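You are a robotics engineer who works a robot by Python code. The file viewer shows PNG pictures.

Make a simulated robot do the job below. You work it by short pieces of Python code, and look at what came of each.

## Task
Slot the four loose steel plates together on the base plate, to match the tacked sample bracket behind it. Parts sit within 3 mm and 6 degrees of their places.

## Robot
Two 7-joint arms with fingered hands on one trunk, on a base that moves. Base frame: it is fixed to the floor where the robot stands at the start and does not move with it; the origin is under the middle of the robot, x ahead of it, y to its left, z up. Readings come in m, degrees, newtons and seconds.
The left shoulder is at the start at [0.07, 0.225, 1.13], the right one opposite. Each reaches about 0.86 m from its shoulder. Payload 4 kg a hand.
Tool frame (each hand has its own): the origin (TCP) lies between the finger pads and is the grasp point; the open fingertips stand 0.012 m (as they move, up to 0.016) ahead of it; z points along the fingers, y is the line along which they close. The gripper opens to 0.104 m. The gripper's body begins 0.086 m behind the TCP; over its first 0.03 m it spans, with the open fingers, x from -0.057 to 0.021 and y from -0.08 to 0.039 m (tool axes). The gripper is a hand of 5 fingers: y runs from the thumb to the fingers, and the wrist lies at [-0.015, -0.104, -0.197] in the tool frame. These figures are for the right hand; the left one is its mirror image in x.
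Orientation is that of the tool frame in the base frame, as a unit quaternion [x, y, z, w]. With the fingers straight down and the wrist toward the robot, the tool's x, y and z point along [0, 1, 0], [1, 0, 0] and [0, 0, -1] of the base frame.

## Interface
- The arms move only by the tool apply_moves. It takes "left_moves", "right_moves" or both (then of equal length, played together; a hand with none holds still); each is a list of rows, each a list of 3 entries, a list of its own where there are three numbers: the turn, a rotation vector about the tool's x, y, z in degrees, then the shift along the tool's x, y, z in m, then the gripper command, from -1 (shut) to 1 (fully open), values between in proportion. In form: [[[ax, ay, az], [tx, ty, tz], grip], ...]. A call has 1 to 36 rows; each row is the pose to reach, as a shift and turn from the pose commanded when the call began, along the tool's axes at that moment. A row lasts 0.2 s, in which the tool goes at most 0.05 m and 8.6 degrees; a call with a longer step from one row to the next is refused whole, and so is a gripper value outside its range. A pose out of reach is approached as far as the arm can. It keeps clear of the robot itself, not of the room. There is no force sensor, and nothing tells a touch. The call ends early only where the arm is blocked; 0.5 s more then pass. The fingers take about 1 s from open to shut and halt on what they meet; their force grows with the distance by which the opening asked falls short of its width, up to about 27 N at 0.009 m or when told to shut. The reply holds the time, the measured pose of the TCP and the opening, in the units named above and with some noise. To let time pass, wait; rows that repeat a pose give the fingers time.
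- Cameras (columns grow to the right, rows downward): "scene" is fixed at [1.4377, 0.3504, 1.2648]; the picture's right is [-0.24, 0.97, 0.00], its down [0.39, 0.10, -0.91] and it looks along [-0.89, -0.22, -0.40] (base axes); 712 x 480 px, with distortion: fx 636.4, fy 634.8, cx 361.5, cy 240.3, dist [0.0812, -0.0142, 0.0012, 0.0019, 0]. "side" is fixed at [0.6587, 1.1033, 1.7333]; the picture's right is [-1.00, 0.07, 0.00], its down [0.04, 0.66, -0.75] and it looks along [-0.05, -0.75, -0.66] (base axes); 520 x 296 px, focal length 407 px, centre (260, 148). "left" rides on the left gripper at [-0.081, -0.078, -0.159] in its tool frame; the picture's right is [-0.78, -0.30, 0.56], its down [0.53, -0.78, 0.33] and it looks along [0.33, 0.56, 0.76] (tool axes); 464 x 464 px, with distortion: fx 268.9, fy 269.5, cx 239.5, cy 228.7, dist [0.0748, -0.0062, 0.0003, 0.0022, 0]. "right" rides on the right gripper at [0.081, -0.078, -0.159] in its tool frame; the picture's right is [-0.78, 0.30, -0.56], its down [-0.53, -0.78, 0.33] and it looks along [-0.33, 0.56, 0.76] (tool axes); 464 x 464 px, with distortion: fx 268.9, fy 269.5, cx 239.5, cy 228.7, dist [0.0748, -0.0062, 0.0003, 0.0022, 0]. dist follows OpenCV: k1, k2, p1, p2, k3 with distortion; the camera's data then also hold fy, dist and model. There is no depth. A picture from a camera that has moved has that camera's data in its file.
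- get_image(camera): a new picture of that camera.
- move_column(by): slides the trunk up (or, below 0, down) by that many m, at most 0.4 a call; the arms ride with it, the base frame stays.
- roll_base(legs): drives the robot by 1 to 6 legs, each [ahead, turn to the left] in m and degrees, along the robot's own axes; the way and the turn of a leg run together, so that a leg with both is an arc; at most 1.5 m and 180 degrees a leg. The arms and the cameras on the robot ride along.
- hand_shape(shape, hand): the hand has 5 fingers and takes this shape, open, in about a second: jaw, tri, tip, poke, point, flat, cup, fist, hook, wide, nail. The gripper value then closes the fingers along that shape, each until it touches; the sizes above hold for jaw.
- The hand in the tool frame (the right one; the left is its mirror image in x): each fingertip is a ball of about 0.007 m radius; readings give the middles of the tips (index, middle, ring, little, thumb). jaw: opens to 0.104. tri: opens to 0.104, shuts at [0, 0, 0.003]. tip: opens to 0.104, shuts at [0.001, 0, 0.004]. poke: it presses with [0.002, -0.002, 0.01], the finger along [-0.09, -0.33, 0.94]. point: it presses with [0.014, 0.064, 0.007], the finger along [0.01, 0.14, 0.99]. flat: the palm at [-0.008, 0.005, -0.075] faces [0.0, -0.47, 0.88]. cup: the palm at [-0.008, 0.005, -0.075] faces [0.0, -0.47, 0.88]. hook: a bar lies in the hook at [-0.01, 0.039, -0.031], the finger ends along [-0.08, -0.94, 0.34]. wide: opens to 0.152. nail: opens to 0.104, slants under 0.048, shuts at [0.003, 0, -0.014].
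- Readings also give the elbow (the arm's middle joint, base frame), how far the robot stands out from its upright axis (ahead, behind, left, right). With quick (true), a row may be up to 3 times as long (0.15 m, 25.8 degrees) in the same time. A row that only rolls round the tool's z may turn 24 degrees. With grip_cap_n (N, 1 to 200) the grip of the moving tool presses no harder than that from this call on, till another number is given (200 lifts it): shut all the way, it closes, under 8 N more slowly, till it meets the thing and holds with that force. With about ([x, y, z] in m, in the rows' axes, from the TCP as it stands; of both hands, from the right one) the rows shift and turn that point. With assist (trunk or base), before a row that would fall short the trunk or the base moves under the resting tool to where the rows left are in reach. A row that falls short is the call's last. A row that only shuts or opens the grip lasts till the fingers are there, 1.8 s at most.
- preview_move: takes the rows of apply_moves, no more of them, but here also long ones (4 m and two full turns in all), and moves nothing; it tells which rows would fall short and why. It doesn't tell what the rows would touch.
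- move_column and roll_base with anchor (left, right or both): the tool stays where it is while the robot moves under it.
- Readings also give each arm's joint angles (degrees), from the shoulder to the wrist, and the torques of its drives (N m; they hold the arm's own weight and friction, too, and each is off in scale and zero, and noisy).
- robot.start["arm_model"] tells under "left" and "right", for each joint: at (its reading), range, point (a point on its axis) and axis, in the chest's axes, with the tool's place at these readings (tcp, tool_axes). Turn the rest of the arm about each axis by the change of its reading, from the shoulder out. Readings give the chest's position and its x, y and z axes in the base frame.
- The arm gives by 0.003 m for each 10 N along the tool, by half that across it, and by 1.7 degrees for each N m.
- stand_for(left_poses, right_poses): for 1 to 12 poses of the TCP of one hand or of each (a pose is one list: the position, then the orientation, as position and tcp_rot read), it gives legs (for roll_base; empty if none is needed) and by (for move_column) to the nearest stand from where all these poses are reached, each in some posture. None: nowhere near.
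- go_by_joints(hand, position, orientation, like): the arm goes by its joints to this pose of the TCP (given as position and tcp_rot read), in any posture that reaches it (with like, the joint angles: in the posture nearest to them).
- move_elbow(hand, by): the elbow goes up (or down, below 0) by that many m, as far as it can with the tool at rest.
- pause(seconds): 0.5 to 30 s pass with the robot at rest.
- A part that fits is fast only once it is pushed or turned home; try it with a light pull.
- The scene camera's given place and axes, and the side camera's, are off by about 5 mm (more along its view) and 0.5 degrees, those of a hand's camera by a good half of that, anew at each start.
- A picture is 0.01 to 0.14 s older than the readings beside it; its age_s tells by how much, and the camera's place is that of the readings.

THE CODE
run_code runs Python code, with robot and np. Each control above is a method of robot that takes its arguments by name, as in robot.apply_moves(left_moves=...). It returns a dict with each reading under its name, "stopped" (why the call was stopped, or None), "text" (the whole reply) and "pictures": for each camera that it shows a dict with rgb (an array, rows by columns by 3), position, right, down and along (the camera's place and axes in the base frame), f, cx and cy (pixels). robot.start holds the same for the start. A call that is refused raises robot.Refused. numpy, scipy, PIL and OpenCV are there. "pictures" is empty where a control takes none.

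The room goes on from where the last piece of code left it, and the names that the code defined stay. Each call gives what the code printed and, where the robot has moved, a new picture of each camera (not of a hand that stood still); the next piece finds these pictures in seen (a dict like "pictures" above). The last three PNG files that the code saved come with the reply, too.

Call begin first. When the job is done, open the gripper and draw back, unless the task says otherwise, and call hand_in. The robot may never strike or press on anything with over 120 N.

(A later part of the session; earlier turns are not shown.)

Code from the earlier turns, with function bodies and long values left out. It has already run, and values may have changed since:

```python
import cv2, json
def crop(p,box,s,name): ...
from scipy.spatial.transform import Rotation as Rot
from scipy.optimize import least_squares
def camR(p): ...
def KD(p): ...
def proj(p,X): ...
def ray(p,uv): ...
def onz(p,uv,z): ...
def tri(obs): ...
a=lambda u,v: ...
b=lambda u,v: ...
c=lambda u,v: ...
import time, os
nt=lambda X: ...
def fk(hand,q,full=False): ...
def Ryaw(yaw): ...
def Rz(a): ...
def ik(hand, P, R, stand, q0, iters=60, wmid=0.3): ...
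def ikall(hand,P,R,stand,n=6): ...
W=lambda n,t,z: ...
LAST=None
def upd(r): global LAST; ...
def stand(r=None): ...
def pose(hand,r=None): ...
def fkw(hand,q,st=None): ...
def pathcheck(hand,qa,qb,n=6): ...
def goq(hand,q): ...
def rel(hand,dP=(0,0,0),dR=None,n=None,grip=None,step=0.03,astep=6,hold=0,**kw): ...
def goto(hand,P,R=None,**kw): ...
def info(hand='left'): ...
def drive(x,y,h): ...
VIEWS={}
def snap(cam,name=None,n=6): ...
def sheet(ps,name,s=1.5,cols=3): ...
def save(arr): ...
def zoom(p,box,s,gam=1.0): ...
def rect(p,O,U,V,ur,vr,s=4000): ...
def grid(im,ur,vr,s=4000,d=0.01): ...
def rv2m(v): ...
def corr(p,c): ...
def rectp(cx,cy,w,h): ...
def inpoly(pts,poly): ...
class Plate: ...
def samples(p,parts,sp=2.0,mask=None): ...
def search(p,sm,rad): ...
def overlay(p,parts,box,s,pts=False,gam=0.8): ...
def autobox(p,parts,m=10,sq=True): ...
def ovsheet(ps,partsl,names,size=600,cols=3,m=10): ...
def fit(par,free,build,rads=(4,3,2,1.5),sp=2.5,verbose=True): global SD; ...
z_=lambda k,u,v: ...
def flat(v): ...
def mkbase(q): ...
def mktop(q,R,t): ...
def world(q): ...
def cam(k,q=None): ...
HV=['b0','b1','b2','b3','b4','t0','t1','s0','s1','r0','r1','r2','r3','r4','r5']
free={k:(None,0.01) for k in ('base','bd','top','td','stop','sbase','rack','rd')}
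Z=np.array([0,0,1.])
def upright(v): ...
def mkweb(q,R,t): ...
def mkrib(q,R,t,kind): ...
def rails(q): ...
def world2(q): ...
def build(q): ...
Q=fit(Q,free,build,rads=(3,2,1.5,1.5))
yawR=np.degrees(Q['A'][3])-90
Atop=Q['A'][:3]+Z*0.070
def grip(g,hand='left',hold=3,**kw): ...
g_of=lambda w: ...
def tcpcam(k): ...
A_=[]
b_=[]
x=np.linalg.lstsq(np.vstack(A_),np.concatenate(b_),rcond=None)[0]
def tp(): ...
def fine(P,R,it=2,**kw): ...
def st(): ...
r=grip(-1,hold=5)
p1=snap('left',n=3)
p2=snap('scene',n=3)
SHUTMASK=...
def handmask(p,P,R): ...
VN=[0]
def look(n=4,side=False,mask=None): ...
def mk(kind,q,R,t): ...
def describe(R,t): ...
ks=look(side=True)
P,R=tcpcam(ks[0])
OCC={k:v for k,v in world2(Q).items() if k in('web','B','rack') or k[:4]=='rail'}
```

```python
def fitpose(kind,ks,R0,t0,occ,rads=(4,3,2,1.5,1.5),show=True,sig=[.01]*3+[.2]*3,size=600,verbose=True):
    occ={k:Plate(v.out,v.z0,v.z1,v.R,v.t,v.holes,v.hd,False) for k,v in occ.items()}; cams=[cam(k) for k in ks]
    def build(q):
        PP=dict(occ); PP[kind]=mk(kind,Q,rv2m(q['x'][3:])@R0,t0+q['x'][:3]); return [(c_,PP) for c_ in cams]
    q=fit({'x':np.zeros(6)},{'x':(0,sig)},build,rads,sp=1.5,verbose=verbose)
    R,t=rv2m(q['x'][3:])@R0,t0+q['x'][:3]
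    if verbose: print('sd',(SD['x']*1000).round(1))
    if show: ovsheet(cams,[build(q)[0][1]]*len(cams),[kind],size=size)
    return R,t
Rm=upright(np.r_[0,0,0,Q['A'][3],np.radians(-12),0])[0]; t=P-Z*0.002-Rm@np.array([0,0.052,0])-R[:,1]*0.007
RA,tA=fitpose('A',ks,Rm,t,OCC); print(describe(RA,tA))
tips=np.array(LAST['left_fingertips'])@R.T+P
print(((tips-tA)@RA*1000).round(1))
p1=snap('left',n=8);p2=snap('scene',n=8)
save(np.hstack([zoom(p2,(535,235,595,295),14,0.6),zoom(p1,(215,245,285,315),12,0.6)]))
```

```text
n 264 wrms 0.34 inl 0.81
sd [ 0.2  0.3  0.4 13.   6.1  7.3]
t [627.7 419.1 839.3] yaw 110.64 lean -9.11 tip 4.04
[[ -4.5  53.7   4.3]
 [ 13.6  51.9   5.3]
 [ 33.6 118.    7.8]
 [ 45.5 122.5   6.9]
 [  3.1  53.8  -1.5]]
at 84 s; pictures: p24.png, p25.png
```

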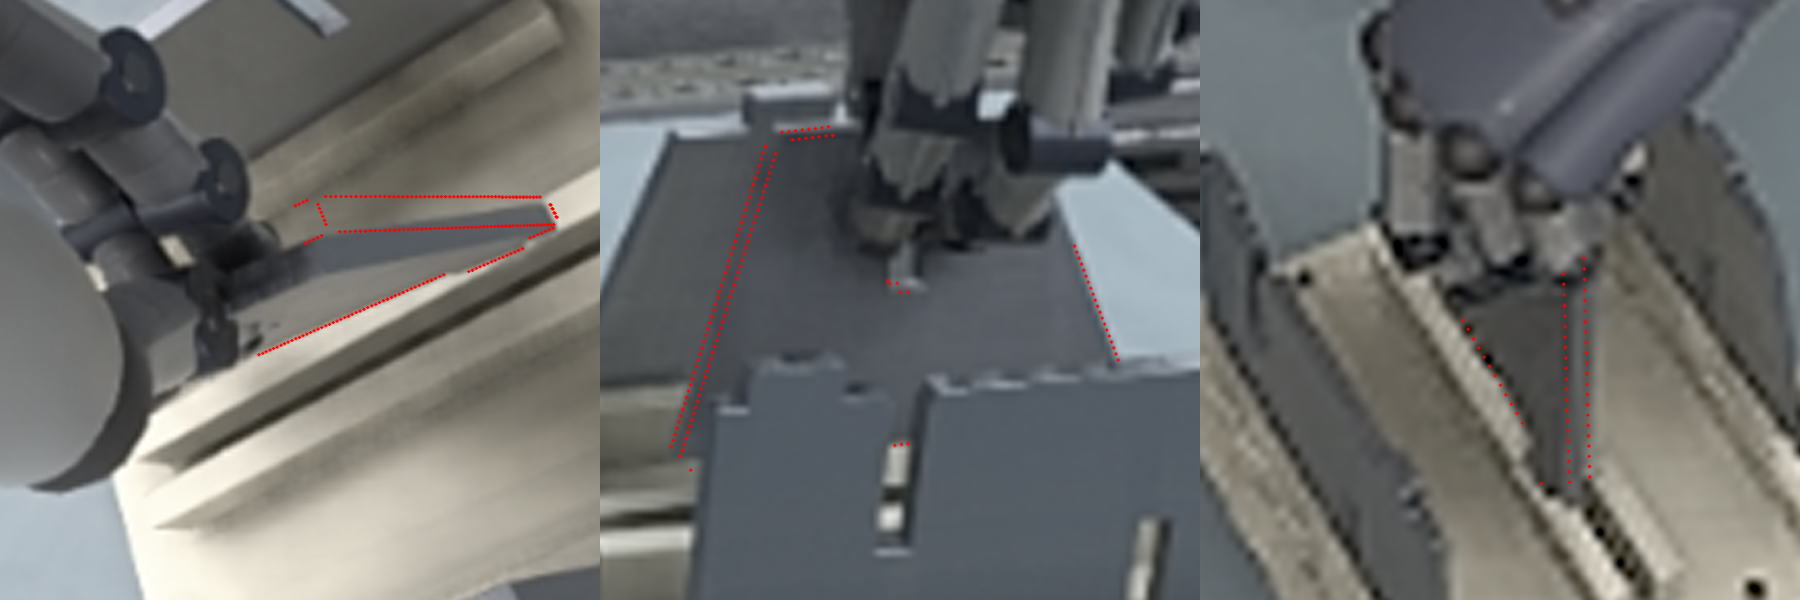

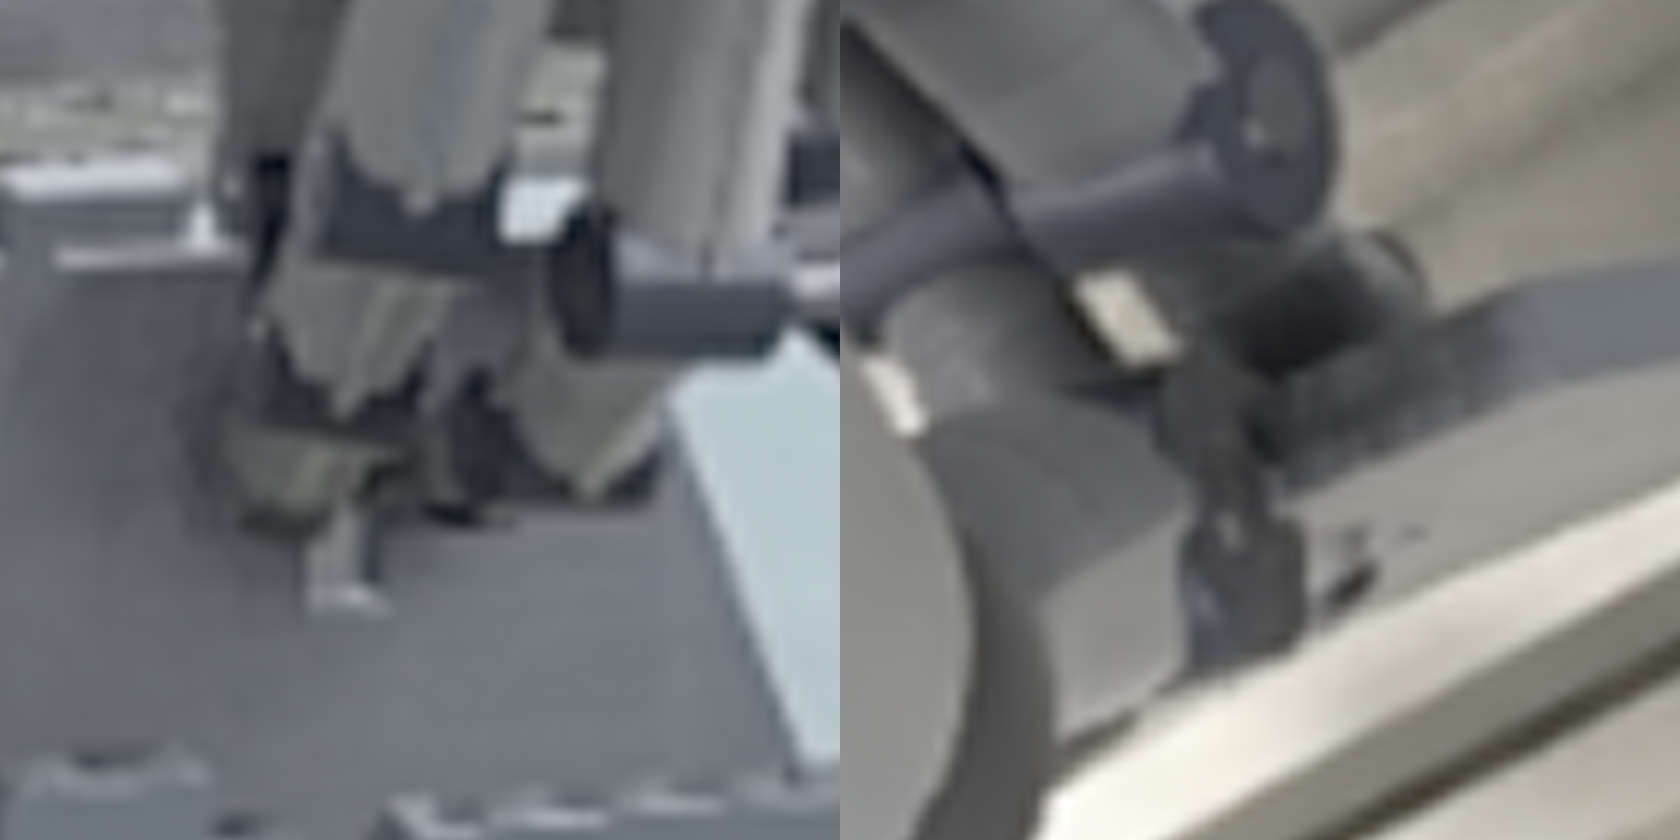

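```python
def ptfit(obs,R0,t0):
    def f(x):
        R=rv2m(x[3:])@R0; t=t0+x[:3]
        return np.r_[np.concatenate([proj(cam(k),R@np.array(X)+t)[0]-np.array(uv) for k,X,uv in obs]),x[:3]/0.02,x[3:]/0.3]
    s=least_squares(f,np.zeros(6)); print(s.fun[:-6].round(1)); return rv2m(s.x[3:])@R0,t0+s.x[:3]
obs=[(ks[0],(-.0256,.0703,.003),(271,268.6)),(ks[0],(-.0256,.0703,-.003),(273.2,275.6)),(ks[0],(-.0497,0,.003),(327.6,259.2)),(ks[0],(-.0497,0,-.003),(330.2,266)),(ks[1],(0,.034,.003),(559.8,277.8))]
RA,tA=ptfit(obs,Rm,t); print(describe(RA,tA))
RA,tA=fitpose('A',ks,RA,tA,OCC,rads=(2,1.5,1.5)); print(describe(RA,tA))
print(((tips-tA)@RA*1000).round(1))
```

```text
[-0.7 -1.2  0.7  1.2 -0.3 -0.1  0.3  0.1  0.   0.1]
t [628.4 420.4 839.7] yaw 108.03 lean -13.42 tip 2.91
n 269 wrms 0.26 inl 0.90
sd [ 0.2  0.3  0.5 12.8  4.   5.8]
t [627.9 419.7 838.2] yaw 109.06 lean -13.24 tip 2.55
[[ -6.5  54.2   8.2]
 [ 11.8  53.    8.7]
 [ 29.8 119.3  15.6]
 [ 41.5 124.3  14.8]
 [  1.   55.    2.2]]
at 84 s; pictures: p26.png
```

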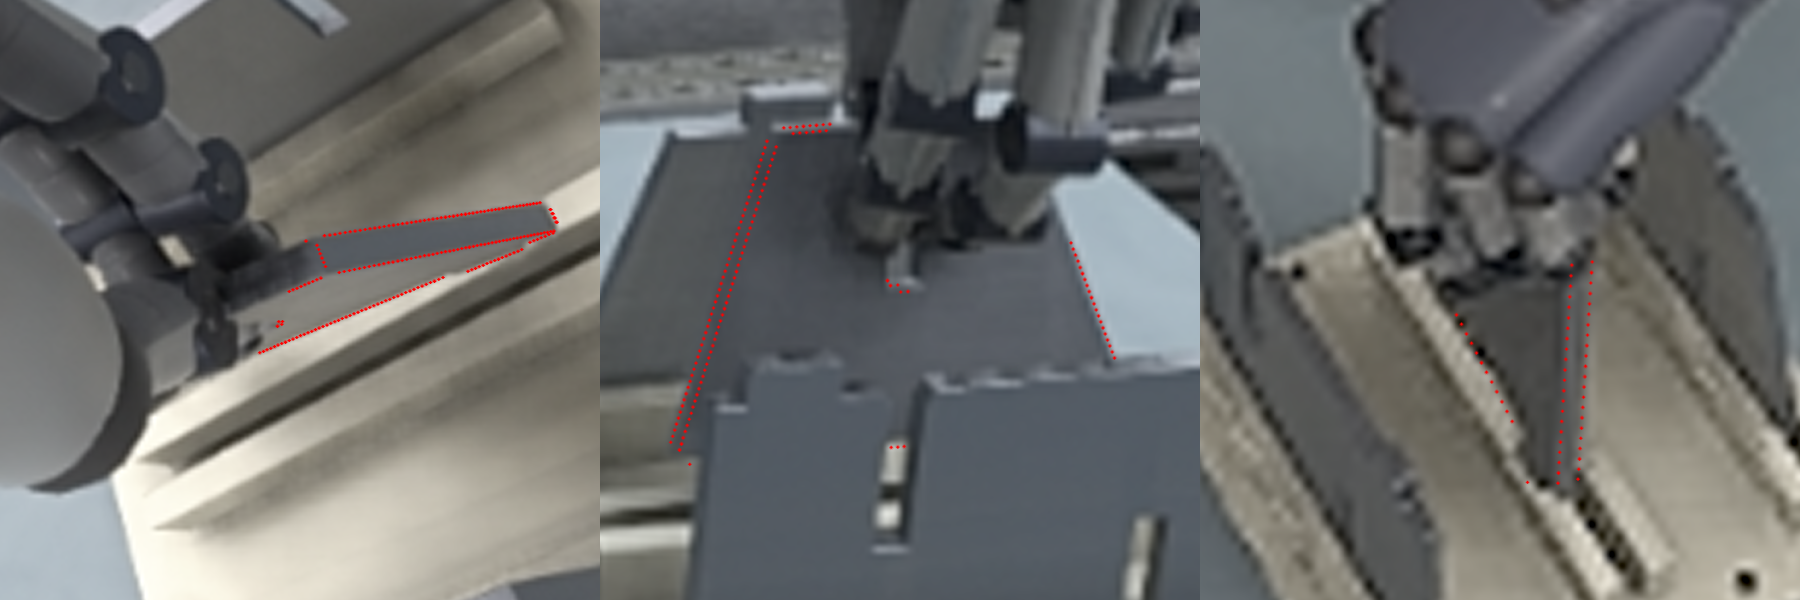

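```python
def hold(k,R,t):
    global HO; P,Rt=tcpcam(k); HO=(Rt.T@R,Rt.T@(t-P))
def objnow(k=None):
    P,Rt=tcpcam(k) if k is not None else tp(); return Rt@HO[0],P+Rt@HO[1]
def handfor(R,t):
    Rt=R@HO[0].T; return t-Rt@HO[1],Rt
def objto(R,t,**kw): fine(*handfor(R,t),**kw)
hold(ks[0],RA,tA)
RAr,tAr=upright(np.r_[Q['A'][:4],0,0])
rel('left',Z*0.02,step=0.008)
objto(RAr,tAr+Z*0.075,it=1,step=0.01,astep=3); info()
ks=look(side=True); R0,t0=objnow(ks[0]); RA,tA=fitpose('A',ks,R0,t0,OCC,rads=(3,2,1.5,1.5)); print(describe(R0,t0));print(describe(RA,tA))
```

```text
err mm [ 0.06 -1.49 -0.71] deg [-0.06  0.04  0.23]
left p [0.6297 0.4198 0.9409] nt [0.7469 0.1222] yaw 29.8 z [-0.188 -0.135 -0.973] q [35.1, 110.5, -104.2, 133.8, 2.9, -39.3, 123.3] elb [0.66 0.29 1.43] w 0.0
n 299 wrms 0.30 inl 0.87
sd [0.2 0.2 0.2 5.7 3.8 4.7]
t [622.6 415.  887.8] yaw 114.59 lean 0.06 tip -0.04
t [621.8 415.1 889.2] yaw 115.59 lean 0.07 tip -0.37
at 87 s; pictures: scene, left, side, p27.png
```

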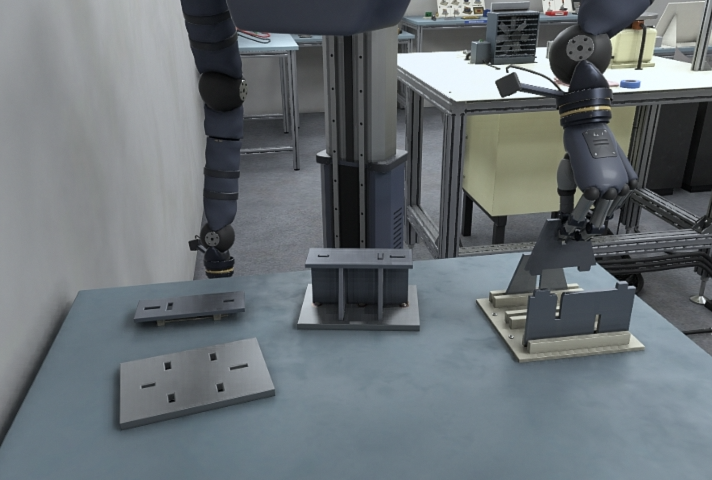

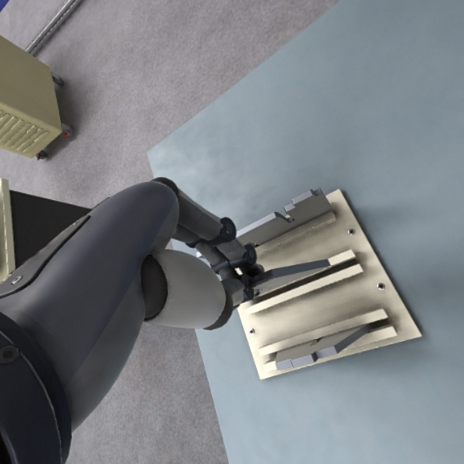

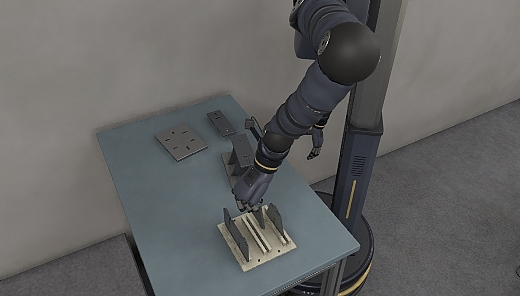

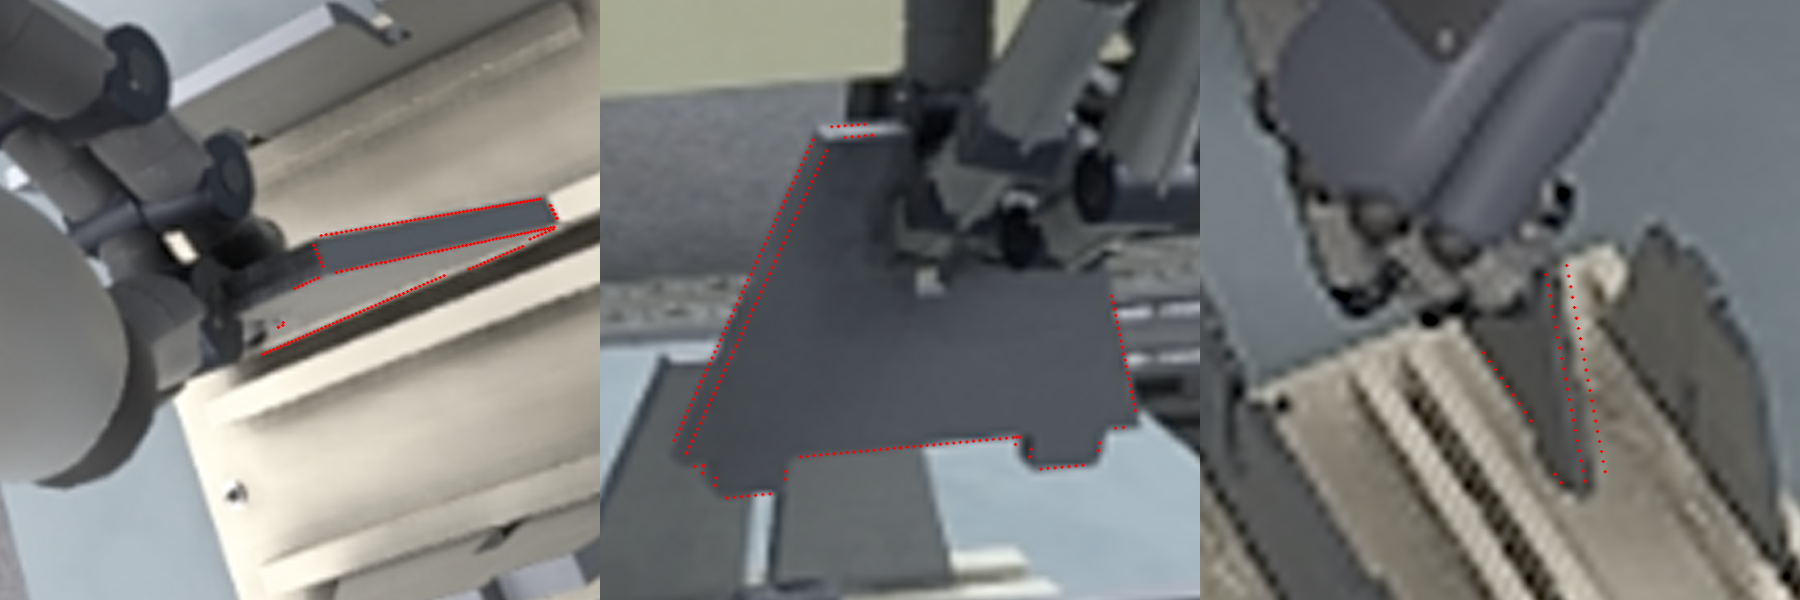

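```python
hold(ks[0],RA,tA); KS=[ks]
objto(Rz(30)@RAr,tAr+Z*0.10,it=1,step=0.01,astep=4); KS.append(look(side=True))
objto(Rz(58)@RAr,tAr+Z*0.10,it=1,step=0.01,astep=4); info(); KS.append(look(side=True))
def fitheld(kind,KS,occ,rads=(3,2,1.5,1.5),size=450,vs=[.0004]*3+[.001]*3,show=True):
    global HO
    occ={k:Plate(v.out,v.z0,v.z1,v.R,v.t,v.holes,v.hd,False) for k,v in occ.items()}
    cams=[[cam(k) for k in ks] for ks in KS]; T=[tcpcam(ks[0]) for ks in KS]; H=HO
    def build(q):
        out=[]; Rh=rv2m(q['x'][3:])@H[0]; th_=H[1]+q['x'][:3]
        for i,(cs,(P,Rt)) in enumerate(zip(cams,T)):
            out.append((cs[0],dict(occ,**{kind:mk(kind,Q,Rt@Rh,P+Rt@th_)})))
            e=q['e'][i]; PP=dict(occ,**{kind:mk(kind,Q,rv2m(e[3:])@Rt@Rh,P+Rt@th_+e[:3])})
            out+=[(c_,PP) for c_ in cs[1:]]
        return out
    q=fit({'x':np.zeros(6),'e':np.zeros((len(KS),6))},{'x':(0,[.01]*3+[.2]*3),'e':(0,np.tile(vs,len(KS)))},build,rads,sp=1.5)
    print('change',(q['x'][:3]*1000).round(1),np.degrees(q['x'][3:]).round(2),'sd',(SD['x']*1000).round(1)); print((q['e']*1000).round(1))
    HO=(rv2m(q['x'][3:])@H[0],H[1]+q['x'][:3])
    if show: b=build(q); ovsheet([x[0] for x in b],[x[1] for x in b],[kind],size=size,cols=len(KS[0]))
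fitheld('A',KS,OCC,rads=(4,3,2,1.5,1.5))
```

```text
err mm [0.03 2.34 1.68] deg [ 0.08  0.23 -0.07]
err mm [-0.29 -0.74 -2.11] deg [-0.11 -0.01  0.  ]
left p [0.6229 0.4225 0.965 ] nt [0.7418 0.1274] yaw 86.7 z [ 0.003 -0.229 -0.974] q [42.3, 108.4, -100.0, 139.2, 34.9, -65.7, 155.6] elb [0.66 0.3  1.41] w 0.0
n 812 wrms 0.25 inl 0.90
change [-0.3  1.6 -0.6] [-1.22  0.33  1.19] sd [0.2 0.1 0.3 2.1 4.3 2.9]
[[-0.   0.1  0.3 -0.1  0.1  0. ]
 [ 0.1 -0.5 -0.3  0.1 -0.  -0.1]
 [ 0.2  0.7  0.  -0.1  0.   0.1]]
at 91 s; pictures: scene, left, side, p28.png
```

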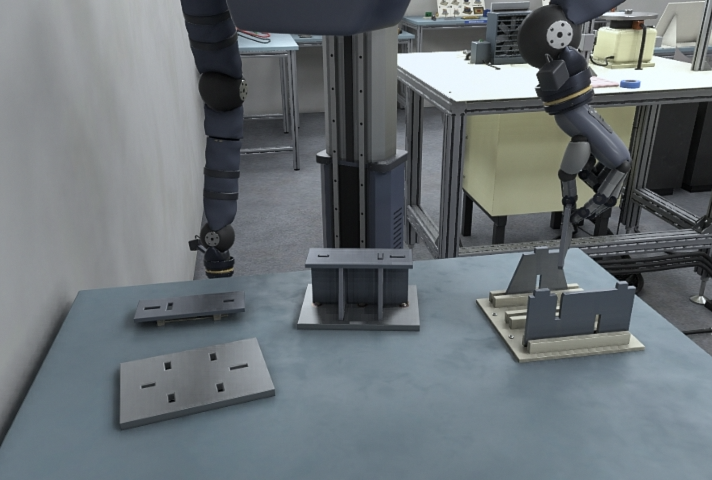

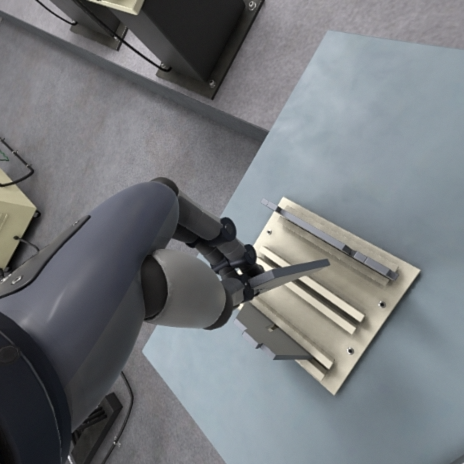

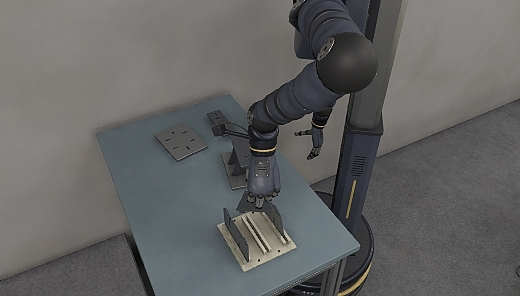

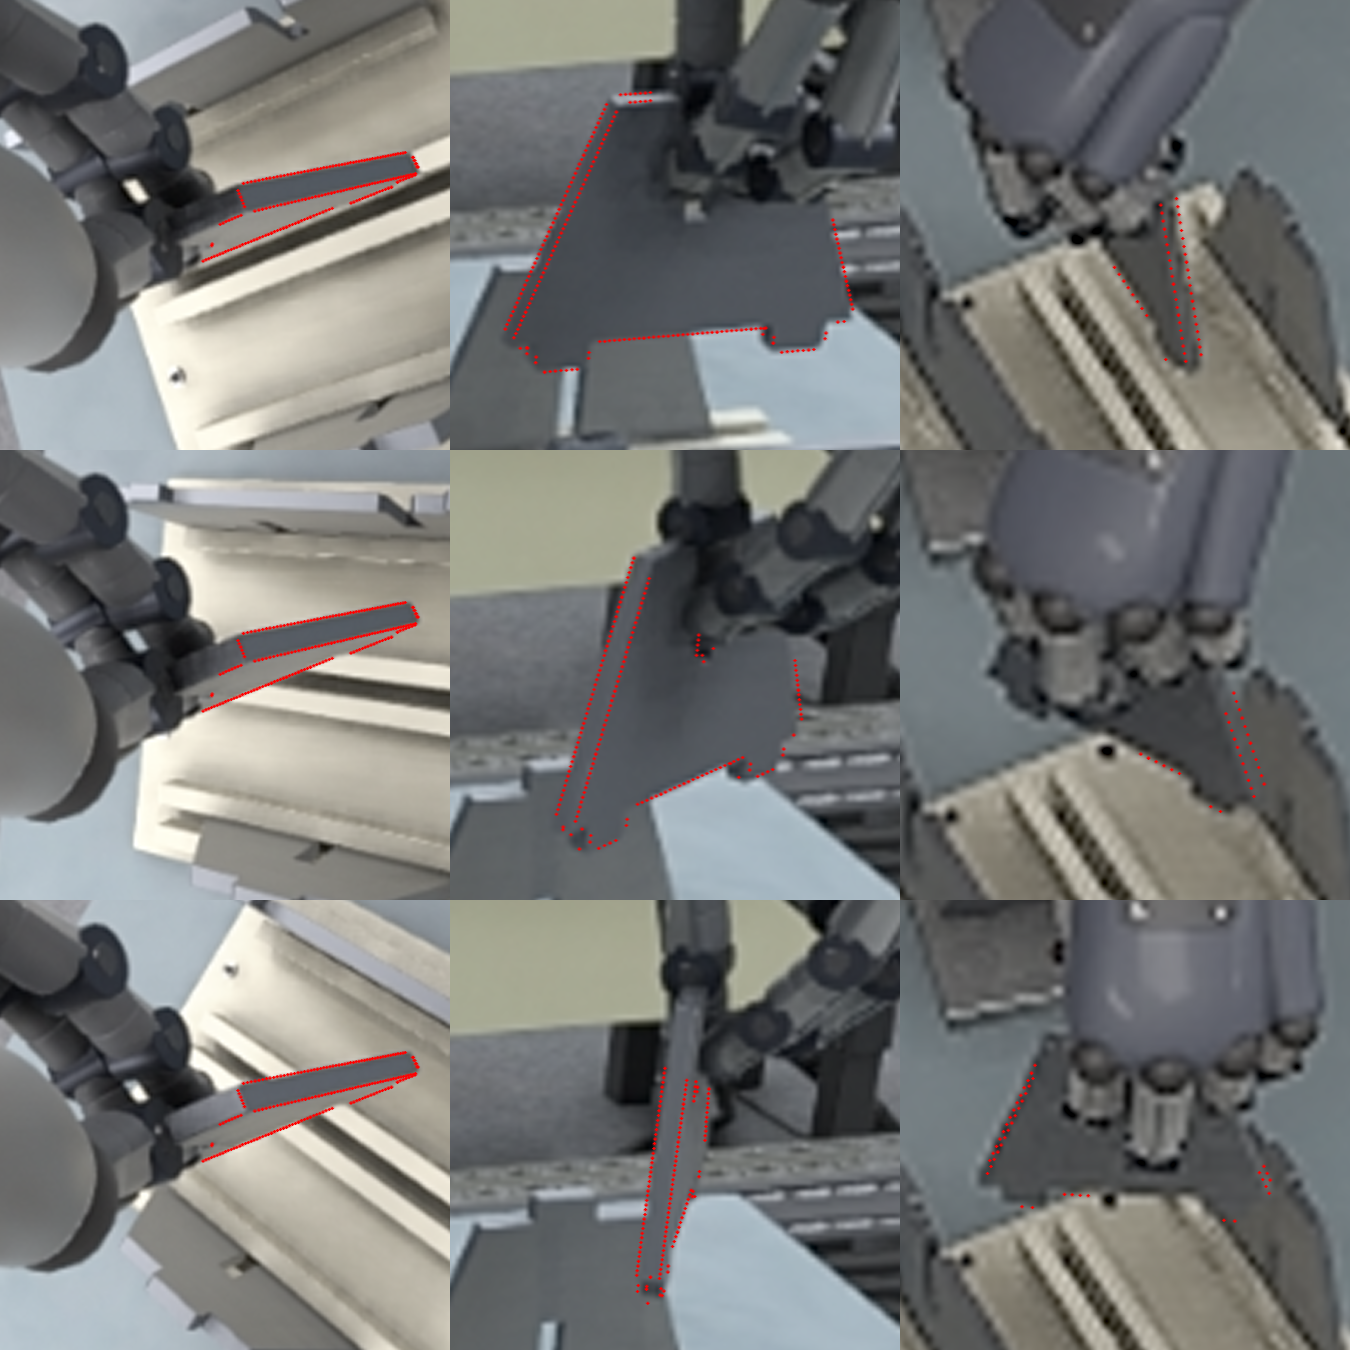

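```python
objto(RAr,tAr+Z*0.09,it=1,step=0.01,astep=4)
objto(RAr,tAr+Z*0.035,it=1,step=0.01,astep=4)
for i in range(5):
    objto(RAr,tAr+Z*0.022,it=1,step=0.005); print(describe(*objnow()))
ks=look(); R0,t0=objnow(ks[0]); RA,tA=fitpose('A',ks,R0,t0,OCC,rads=(2,1.5,1.5)); print(describe(R0,t0));print(describe(RA,tA)); print(describe(RAr,tAr))
```

```text
err mm [ 0.97 -0.95  0.19] deg [ 0.38 -0.39 -0.28]
err mm [ 0.76 -2.19  0.3 ] deg [0.02 0.03 0.  ]
err mm [-2.42  2.38 -1.33] deg [0.06 0.14 0.24]
t [620.1 418.9 834.2] yaw 114.60 lean 0.10 tip 0.11
err mm [0.22 0.49 2.58] deg [-0.39 -0.07 -0.3 ]
t [622.9 416.7 838.1] yaw 114.06 lean 0.10 tip -0.38
err mm [ 0.4  -0.65  0.14] deg [0.04 0.07 0.17]
t [623.  415.9 835.7] yaw 114.53 lean 0.04 tip 0.07
err mm [ 0.9   0.62 -1.54] deg [0.06 0.03 0.04]
t [623.5 417.2 834. ] yaw 114.40 lean 0.01 tip 0.07
err mm [-0.32  1.03  0.11] deg [0.1  0.01 0.09]
t [622.3 417.6 835.6] yaw 114.45 lean -0.03 tip 0.10
n 209 wrms 0.17 inl 0.98
sd [0.2 0.3 0.5 7.8 4.  5. ]
t [622.3 417.6 835.6] yaw 114.45 lean -0.03 tip 0.10
t [622.6 417.7 835.7] yaw 114.73 lean -0.62 tip -0.19
t [622.6 416.5 813.5] yaw 114.36 lean 0.00 tip 0.00
at 99 s; pictures: scene, left, side, p29.png
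```

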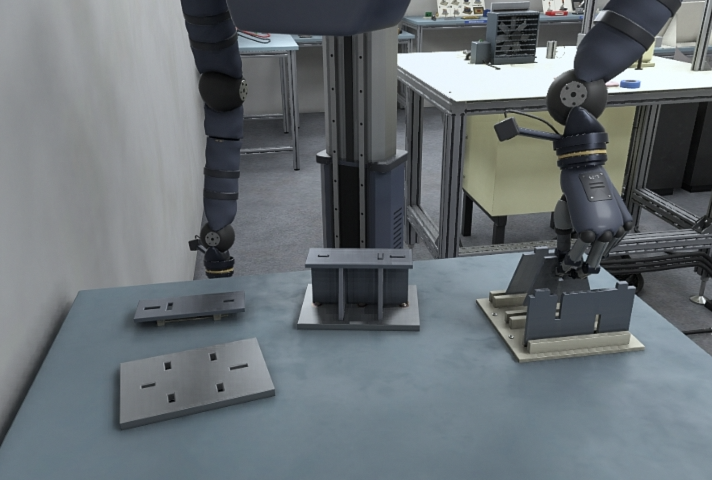

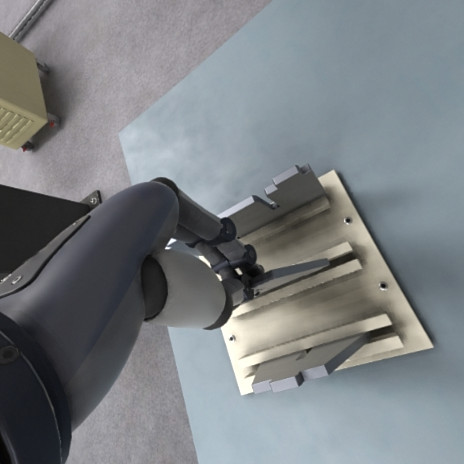

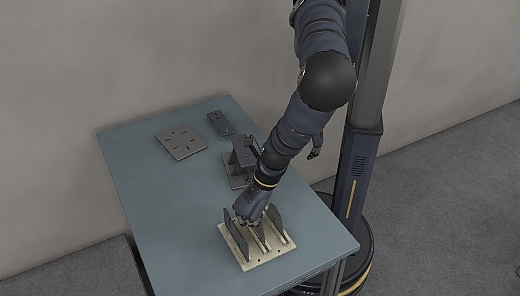

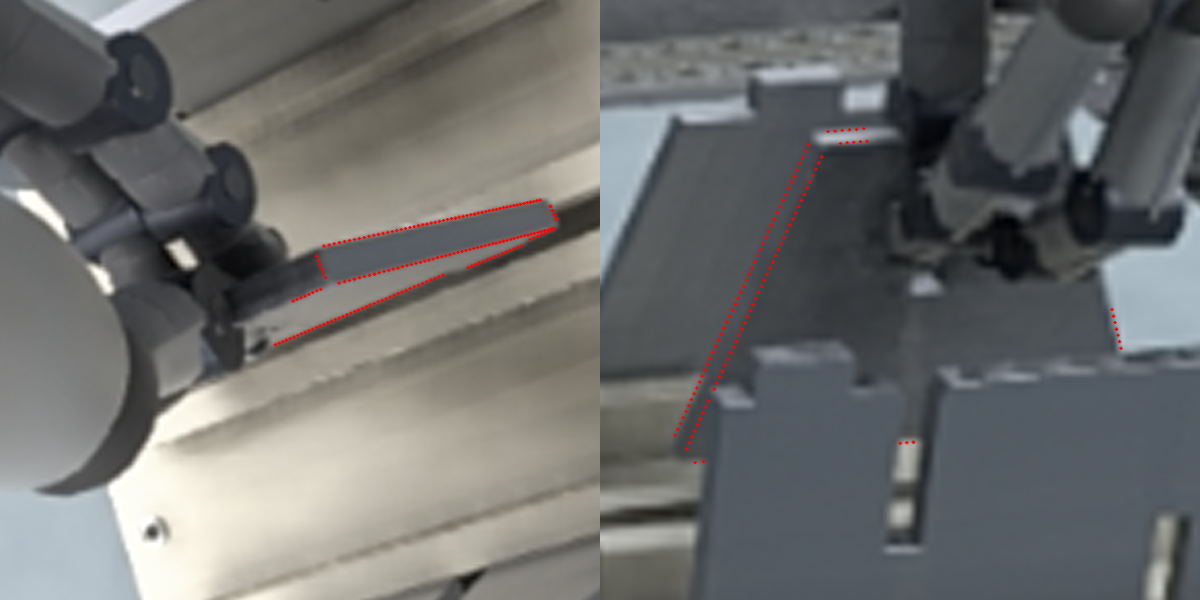

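```python
def camloc(k,parts,rads=(2.5,1.5,1.5),sig=[.001]*3+[.002]*3,verbose=False):
    """correct one hand view against the fixed things it shows"""
    Q['v_'+k]=np.zeros(6); p=VIEWS[k]; cam(k)
    q=fit({'x':np.zeros(6)},{'x':(0,sig)},lambda q:[(corr(p,Q['left']+q['x']),parts)],rads,sp=1.5,verbose=verbose)
    Q['v_'+k]=q['x']; return q['x']
def tcptrue(k): return tcpcam(corr(VIEWS[k],Q.get('v_'+k,np.zeros(6))))
def nofit(v): return Plate(v.out,v.z0,v.z1,v.R,v.t,v.holes,v.hd,False)
def probe():
    p=snap('left','tmp',2); p['masks']=[SHUTMASK]; 
    camloc('tmp',dict(OCC,A=nofit(mk('A',Q,*objnow('tmp')))))
    return np.r_[LAST['left_position'],tcpcam('tmp')[0],tcptrue('tmp')[0]]*1000
rel('left',Z*0.01,n=2); ref=probe(); cum=np.zeros(3)
for d in [(0,0,0),(0,0,0),(1,0,0),(1,0,0),(-1,0,0),(-1,0,0),(0,1,0),(0,1,0),(0,-2,0),(0,0,-2),(0,0,-2),(0,0,-2)]:
    rel('left',np.array(d)/1000,n=1); cum+=d; x=probe()-np.tile(ref[6:],3); print(cum,'read',x[:3].round(1),'cam',x[3:6].round(1),'seen',x[6:].round(1))
```

```text
[0. 0. 0.] read [ 0.3 -1.  -1.7] cam [-1.5  0.  -1. ] seen [ 0.2  0.2 -0.2]
[0. 0. 0.] read [ 0.2 -1.  -1.6] cam [-1.6  0.1 -0.9] seen [ 0.   0.1 -0.1]
[1. 0. 0.] read [ 0.9 -1.   0.2] cam [ 1.6 -0.5 -0.3] seen [1.1 0.1 0.1]
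[2. 0. 0.] read [ 3.9 -0.5 -0.4] cam [ 1.8  0.4 -0.1] seen [2.5 0.4 0.2]
[1. 0. 0.] read [ 1.9 -2.  -0.7] cam [1.6 0.  0.3] seen [2.3 0.4 0.2]
[0. 0. 0.] read [-1.1 -1.1  0.1] cam [-1.1  0.2  1.4] seen [0.4 0.2 0.3]
[0. 1. 0.] read [-0.8  0.4 -1.4] cam [-0.4  2.2  0.3] seen [-0.4  1.9  0.4]
[0. 2. 0.] read [ 0.1  1.4 -1.5] cam [-1.   4.2 -0.5] seen [-0.4  3.5 -0.5]
[0. 0. 0.] read [ 0.7 -0.6  0.2] cam [-1.5  0.8 -0.4] seen [-0.2  1.1  0.2]
[ 0.  0. -2.] read [-0.1 -2.5 -2.8] cam [-0.4  0.1 -2.8] seen [-0.2  0.  -1.7]
[ 0.  0. -4.] read [ 0.7 -1.8 -6.2] cam [-0.8 -0.1 -4.5] seen [-0.1 -0.3 -4.3]
[ 0.  0. -6.] read [ 0.8 -2.2 -7.7] cam [ 0.9 -0.2 -6.7] seen [ 0.  -0.6 -6.1]
at 106 s; pictures: scene, left, side
```

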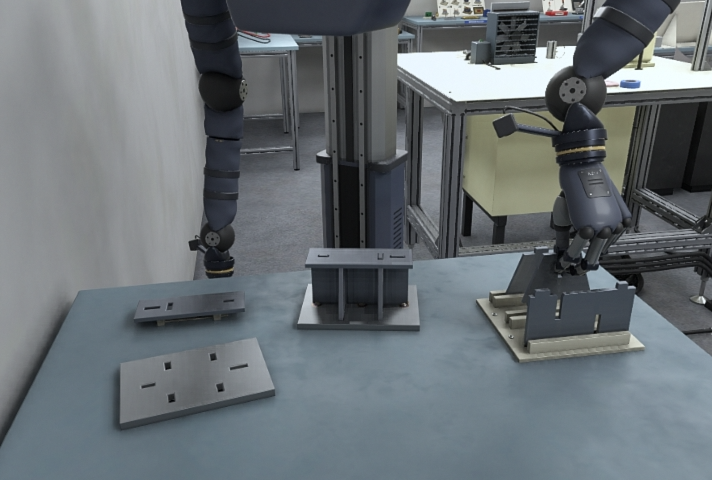

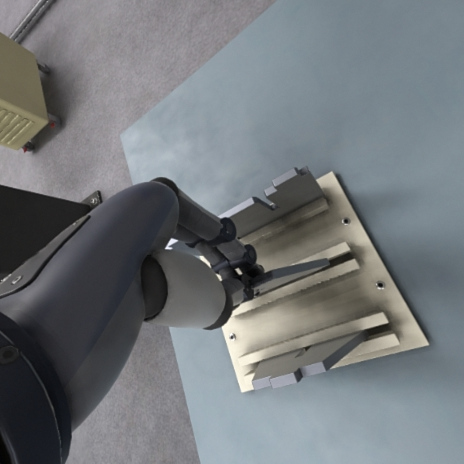

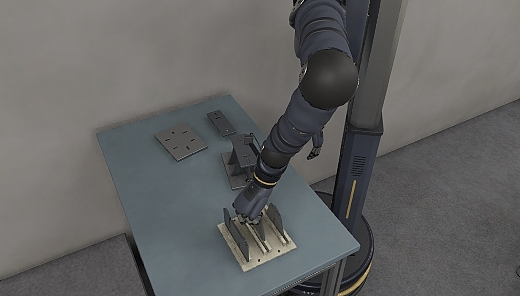

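```python
def tab(x,w,y0,y1,c=0.0015,rev=False):
    s=np.sign(y1-y0); o=[(x-w/2,y0),(x-w/2,y1-s*2*c),(x-w/2+c,y1),(x+w/2-c,y1),(x+w/2,y1-s*2*c),(x+w/2,y0)]
    return o[::-1] if rev else o
def mkweb(q,R,t):
    T,H,ht,hb,sw=q['cd']; L,x1,w1,x2,w2,xs,xb,ys,yb,b1,bw1,b2,bw2=q['wd']; s=sw/2;c=0.0012
    o=[(-L/2,0)]+tab(b1,bw1,0,-hb,.001)+[(xb-s-c,0),(xb-s,2*c),(xb-s,yb),(xb+s,yb),(xb+s,2*c),(xb+s+c,0)]+tab(b2,bw2,0,-hb,.001)+[(L/2,0),(L/2,H)]+tab(x2,w2,H,H+ht,.001,True)+[(xs+s+c,H),(xs+s,H-2*c),(xs+s,ys),(xs-s,ys),(xs-s,H-2*c),(xs-s-c,H)]+tab(x1,w1,H,H+ht,.001,True)+[(-L/2,H)]
    return Plate(o,-T/2,T/2,R,t)
def mkrib(q,R,t,kind):
    T,H,ht,hb,sw=q['cd']; B,Tp,h0,b,bw,wt,ya,yb=q['ribd']; s=sw/2;c=0.0012
    o=[(-B,0)]+tab(-b,bw,0,-hb,.001)
    if kind=='B': o+=[(-s-c,0),(-s,2*c),(-s,yb),(s,yb),(s,2*c),(s+c,0)]
    o+=tab(b,bw,0,-hb,.001)+[(B,0),(Tp,H)]
    o+=tab(0,wt,H,H+ht,.001,True) if kind=='B' else [(s+c,H),(s,H-2*c),(s,ya),(-s,ya),(-s,H-2*c),(-s-c,H)]
    o+=[(-Tp,H)]
    return Plate(o,-T/2,T/2,R,t)
def rails(q):
    R,t=flat(q['rack']); L,w,g,h,sp=q['raild']; P={}
    for i,v in enumerate((-sp,0,sp)):
        for sg in (-1,1): P['rail%d%d'%(i,sg)]=Plate(rectp(0,v+sg*(g+w)/2,L,w),0,h,R,t,fit=True)
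    return P
Q['rd'][2]=0.005; Q['ribd'][0]=0.05
free['rd']=(None,[.002,.002,.0002]); free['raild']=(None,0.001)
for k in HV: free['v_'+k]=(0,[.0008]*3+[.0012]*3)
def build(q):
    P=world2(q); return [(cam(k,q),P) for k in HV+['sc0','sd0']]
t0=time.time(); Q=fit(Q,free,build,rads=(2,1.5,1.5)); print(time.time()-t0)
for k in free: print(k,(Q[k]*1000).round(1))
```

```text
n 13678 wrms 0.25 inl 0.91
36.65585017204285
base [ 863.4   -7.1  809.4 2158.4]
bd [170.4 120.    6.1  16.3 -30.   25.1  34.1 -54.1  14.4  52.2  20.3   9.3]
top [ 719.5  -88.7  819.5 5138.5]
td [149.2  54.    6.5 -52.5  15.6  54.   20.6  29.8  20.2   5.9]
stop [ 644.6  142.6  886.1 1777.6]
sbase [ 644.2  142.9  809.2 1780. ]
rack [ 622.5  416.4  806.  1997. ]
rd [169.8 159.9   4.9]
left [-0.4 -0.3  1.5 -5.5  5.3 -7.5]
scene [ 2.2 -4.2 -4.2  2.7 -6.8  6.9]
side [-0.3  0.9 -2.1 -2.8  2.1 -1.2]
v_b0 [ 0.   0.  -0.1 -0.  -0.2  0. ]
v_b1 [ 0.  -0.4  0.3 -0.4 -0.6 -0.4]
v_b2 [-0.1  0.3  0.2 -0.1 -0.2 -0.1]
v_b3 [ 0.5  0.5 -0.3 -0.5  0.4 -0.3]
v_b4 [ 0.3  0.6 -0.6 -0.4  0.2  0.1]
v_t0 [-0.  -0.4 -0.5  0.5  0.1  0.5]
v_t1 [ 0.2  0.9  0.4 -0.   0.4  0.3]
v_s0 [ 0.1 -0.7 -0.2  0.2 -0.2 -0. ]
v_s1 [-0.3 -0.4  0.3  0.9  0.1 -0.1]
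v_r0 [-0.1 -0.1  0.3 -0.1  0.3  0.2]
v_r1 [-0.9  0.5 -0.9  0.8  0.9  2. ]
v_r2 [ 0.2 -0.3 -0.1 -0.2 -0.5 -0.9]
v_r3 [-0.5  0.2  0.5 -0.1  0.2  0.7]
v_r4 [ 0.9 -0.7  0.7  0.3  0.4 -0.4]
v_r5 [-0.4 -0.   0.  -1.1 -1.  -1.9]
web [ 676.8  440.8  813.  1995.6    7.9    1.6]
A [ 622.6  416.4  813.3 1995.6   -0.9    0.6]
B [ 567.8  391.5  813.7 1996.4    4.2    0.3]
cd [ 5.8 70.8  7.9  7.9  7.1]
wd [139.1 -54.3  18.9  52.6  14.  -29.9  25.2  36.   37.1 -54.   13.5  52.   19.5]
ribd [49.8 25.6  0.8 34.5 15.2 18.6 34.  36.2]
raild [135.4   7.9   8.   15.8  60. ]
at 106 s; pictures: none, as the robot has not moved
```

```python
def see(kind,static,show=False,sig=[.001]*3+[.015]*3,rads=(2,1.5,1.5),n=3,update=False,mask=None,size=600):
    global KSL,OBJ,HAND,HO
    ks=look(n=n,mask=mask); KSL=ks
    camloc(ks[0],dict(static,**{kind:nofit(mk(kind,Q,*objnow(ks[0])))}))
    P,Rt=tcptrue(ks[0]); HAND=(P,Rt); R0,t0=Rt@HO[0],P+Rt@HO[1]
    R,t=fitpose(kind,ks,R0,t0,static,rads=rads,show=show,sig=sig,verbose=False,size=size); OBJ=(R,t)
    if update: HO=(Rt.T@R,Rt.T@(t-P))
    return R,t,R0,t0
def dev(R,t,Rg,tg):
    return 'along %.1f up %.1f across %.1f mm | lean %.1f yaw %.1f tip %.1f'%(*(Rg.T@(t-tg)*1000),*Rot.from_matrix(Rg.T@R).as_rotvec(degrees=True))
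def report(kind,static,Rg,tg,**kw):
    R,t,R0,t0=see(kind,static,**kw); print('seen',dev(R,t,Rg,tg),'|| rigid',dev(R0,t0,Rg,tg)); return R,t
def nudge(R,t,Rg,tg,gain=1.0,rot=True,**kw):
    """move the hand so that the part goes from (R,t) to (Rg,tg)"""
    dR=rv2m(Rot.from_matrix(Rg@R.T).as_rotvec()*gain) if rot else np.eye(3); P=HAND[0]; d=tg-t; d[:2]*=gain
    return rel('left',t+d+dR@(P-t)-P,dR,**kw)
Pw=world2(Q); OCC={k:v for k,v in Pw.items() if k in('web','B','rack') or k[:4]=='rail'}
RAr,tAr=upright(np.r_[Q['rack'][:3]+Z*0.008,Q['rack'][3],0,0])
R,t=report('A',OCC,RAr,tAr)
nudge(R,t,RAr,tAr+Z*0.020,n=3); R,t=report('A',OCC,RAr,tAr)
nudge(R,t,RAr,tAr+Z*0.0175,gain=0.6,n=2); R,t=report('A',OCC,RAr,tAr,show=True)
```

```text
seen along -0.5 up 26.2 across -0.0 mm | lean -0.6 yaw 0.3 tip -0.1 || rigid along -0.5 up 26.2 across -0.6 mm | lean 0.0 yaw 0.1 tip 0.0
seen along 0.5 up 20.1 across 0.3 mm | lean -0.3 yaw -0.2 tip 0.0 || rigid along 0.4 up 20.3 across -0.4 mm | lean 0.5 yaw -0.4 tip 0.1
seen along 0.5 up 17.1 across 1.0 mm | lean -0.2 yaw -0.1 tip 0.1 || rigid along 0.3 up 17.2 across 0.3 mm | lean 0.5 yaw -0.4 tip 0.1
at 107 s; pictures: scene, left, side, p30.png
```

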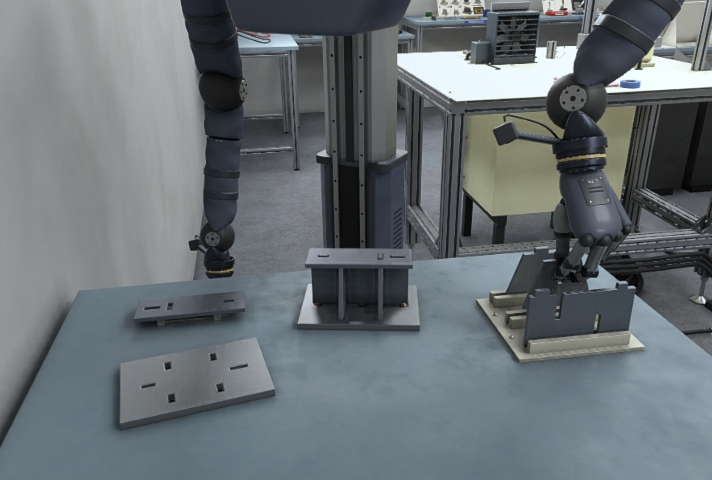

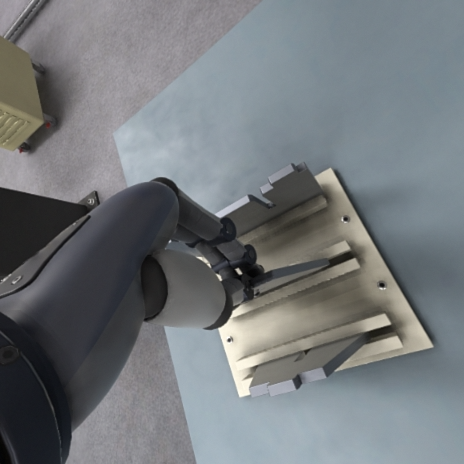

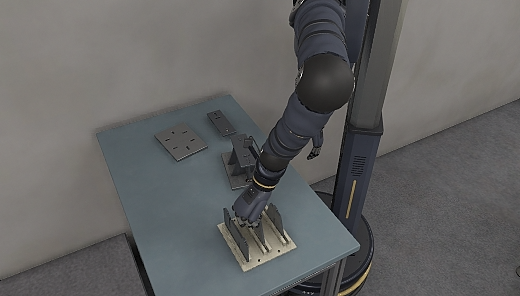

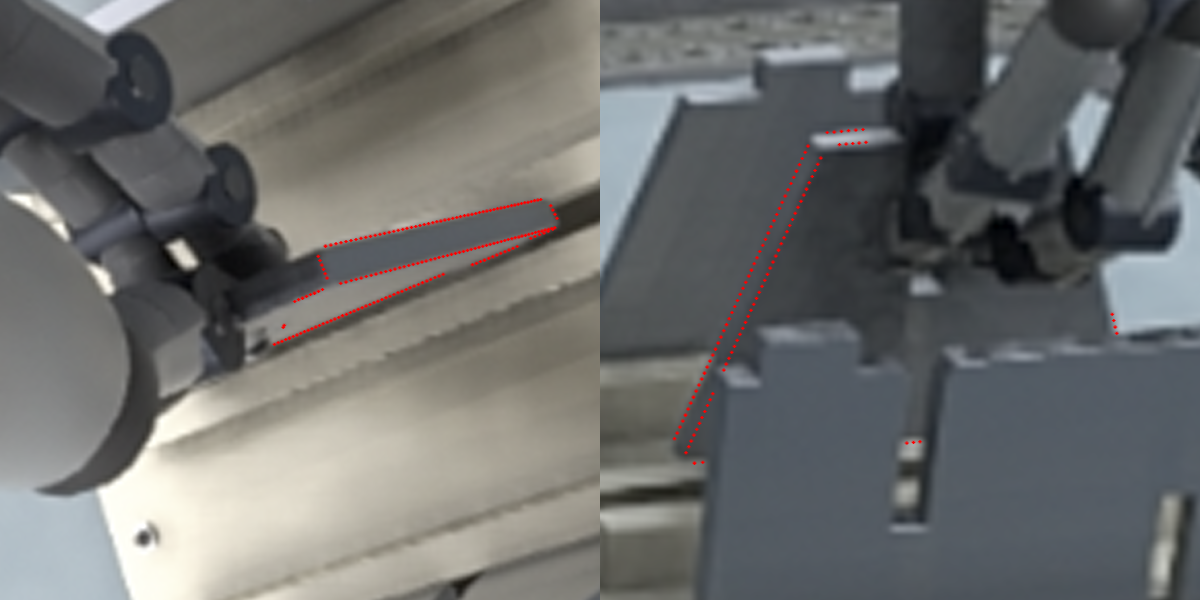

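```python
def lower(kind,static,Rg,tg,steps,first=(0,0,0),tol=0.0016,**kw):
    z0=OBJ[1][2]; cum=0
    for i,s in enumerate(steps):
        rel('left',-Z*s+(np.array(first) if i==0 else 0),n=2); cum+=s
        R,t=report(kind,static,Rg,tg,**kw); lag=t[2]-(z0-cum); print('   lag %.1f'%(lag*1000),LAST['left_joint torques'])
        if lag>tol or LAST['stopped']: return False
    return True
lower('A',OCC,RAr,tAr,[.003]*5+[.002],first=-RAr[:,2]*0.0006)
```

```text
seen along 0.9 up 15.2 across 0.1 mm | lean -0.1 yaw -0.1 tip 0.2 || rigid along 0.7 up 15.2 across -0.7 mm | lean 0.8 yaw -0.4 tip 0.2
   lag 1.1 [0.5, 10.94, 3.06, 2.05, -0.32, -0.42, 0.25]
seen along 0.6 up 11.6 across -1.5 mm | lean 1.1 yaw 0.3 tip 0.3 || rigid along 0.3 up 12.2 across -1.0 mm | lean 0.9 yaw -0.4 tip 0.2
   lag 0.5 [0.76, 11.11, 3.0, 2.36, -0.24, -0.6, 0.25]
seen along 0.3 up 8.0 across 0.4 mm | lean -0.1 yaw -0.2 tip 0.1 || rigid along 0.1 up 8.4 across -0.6 mm | lean 1.0 yaw -0.4 tip 0.1
   lag -0.1 [0.57, 11.3, 2.68, 2.05, -0.33, -0.55, 0.27]
seen along 1.9 up 4.6 across -0.7 mm | lean 1.3 yaw 0.5 tip 0.3 || rigid along 1.6 up 5.1 across -0.1 mm | lean 1.0 yaw -0.4 tip 0.2
   lag -0.5 [0.8, 11.02, 2.81, 2.1, -0.3, -0.58, 0.28]
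seen along 1.0 up 2.7 across -0.7 mm | lean 1.3 yaw 0.2 tip 0.3 || rigid along 0.7 up 2.9 across -0.0 mm | lean 1.0 yaw -0.4 tip 0.2
   lag 0.6 [0.67, 11.12, 2.77, 1.88, -0.36, -0.56, 0.27]
seen along -0.1 up 0.7 across -0.5 mm | lean 0.3 yaw 0.1 tip 0.1 || rigid along -0.3 up 0.9 across -1.0 mm | lean 1.0 yaw -0.4 tip 0.2
   lag 0.6 [0.87, 11.14, 2.71, 2.09, -0.34, -0.6, 0.32]
at 112 s; pictures: scene, left, side
```

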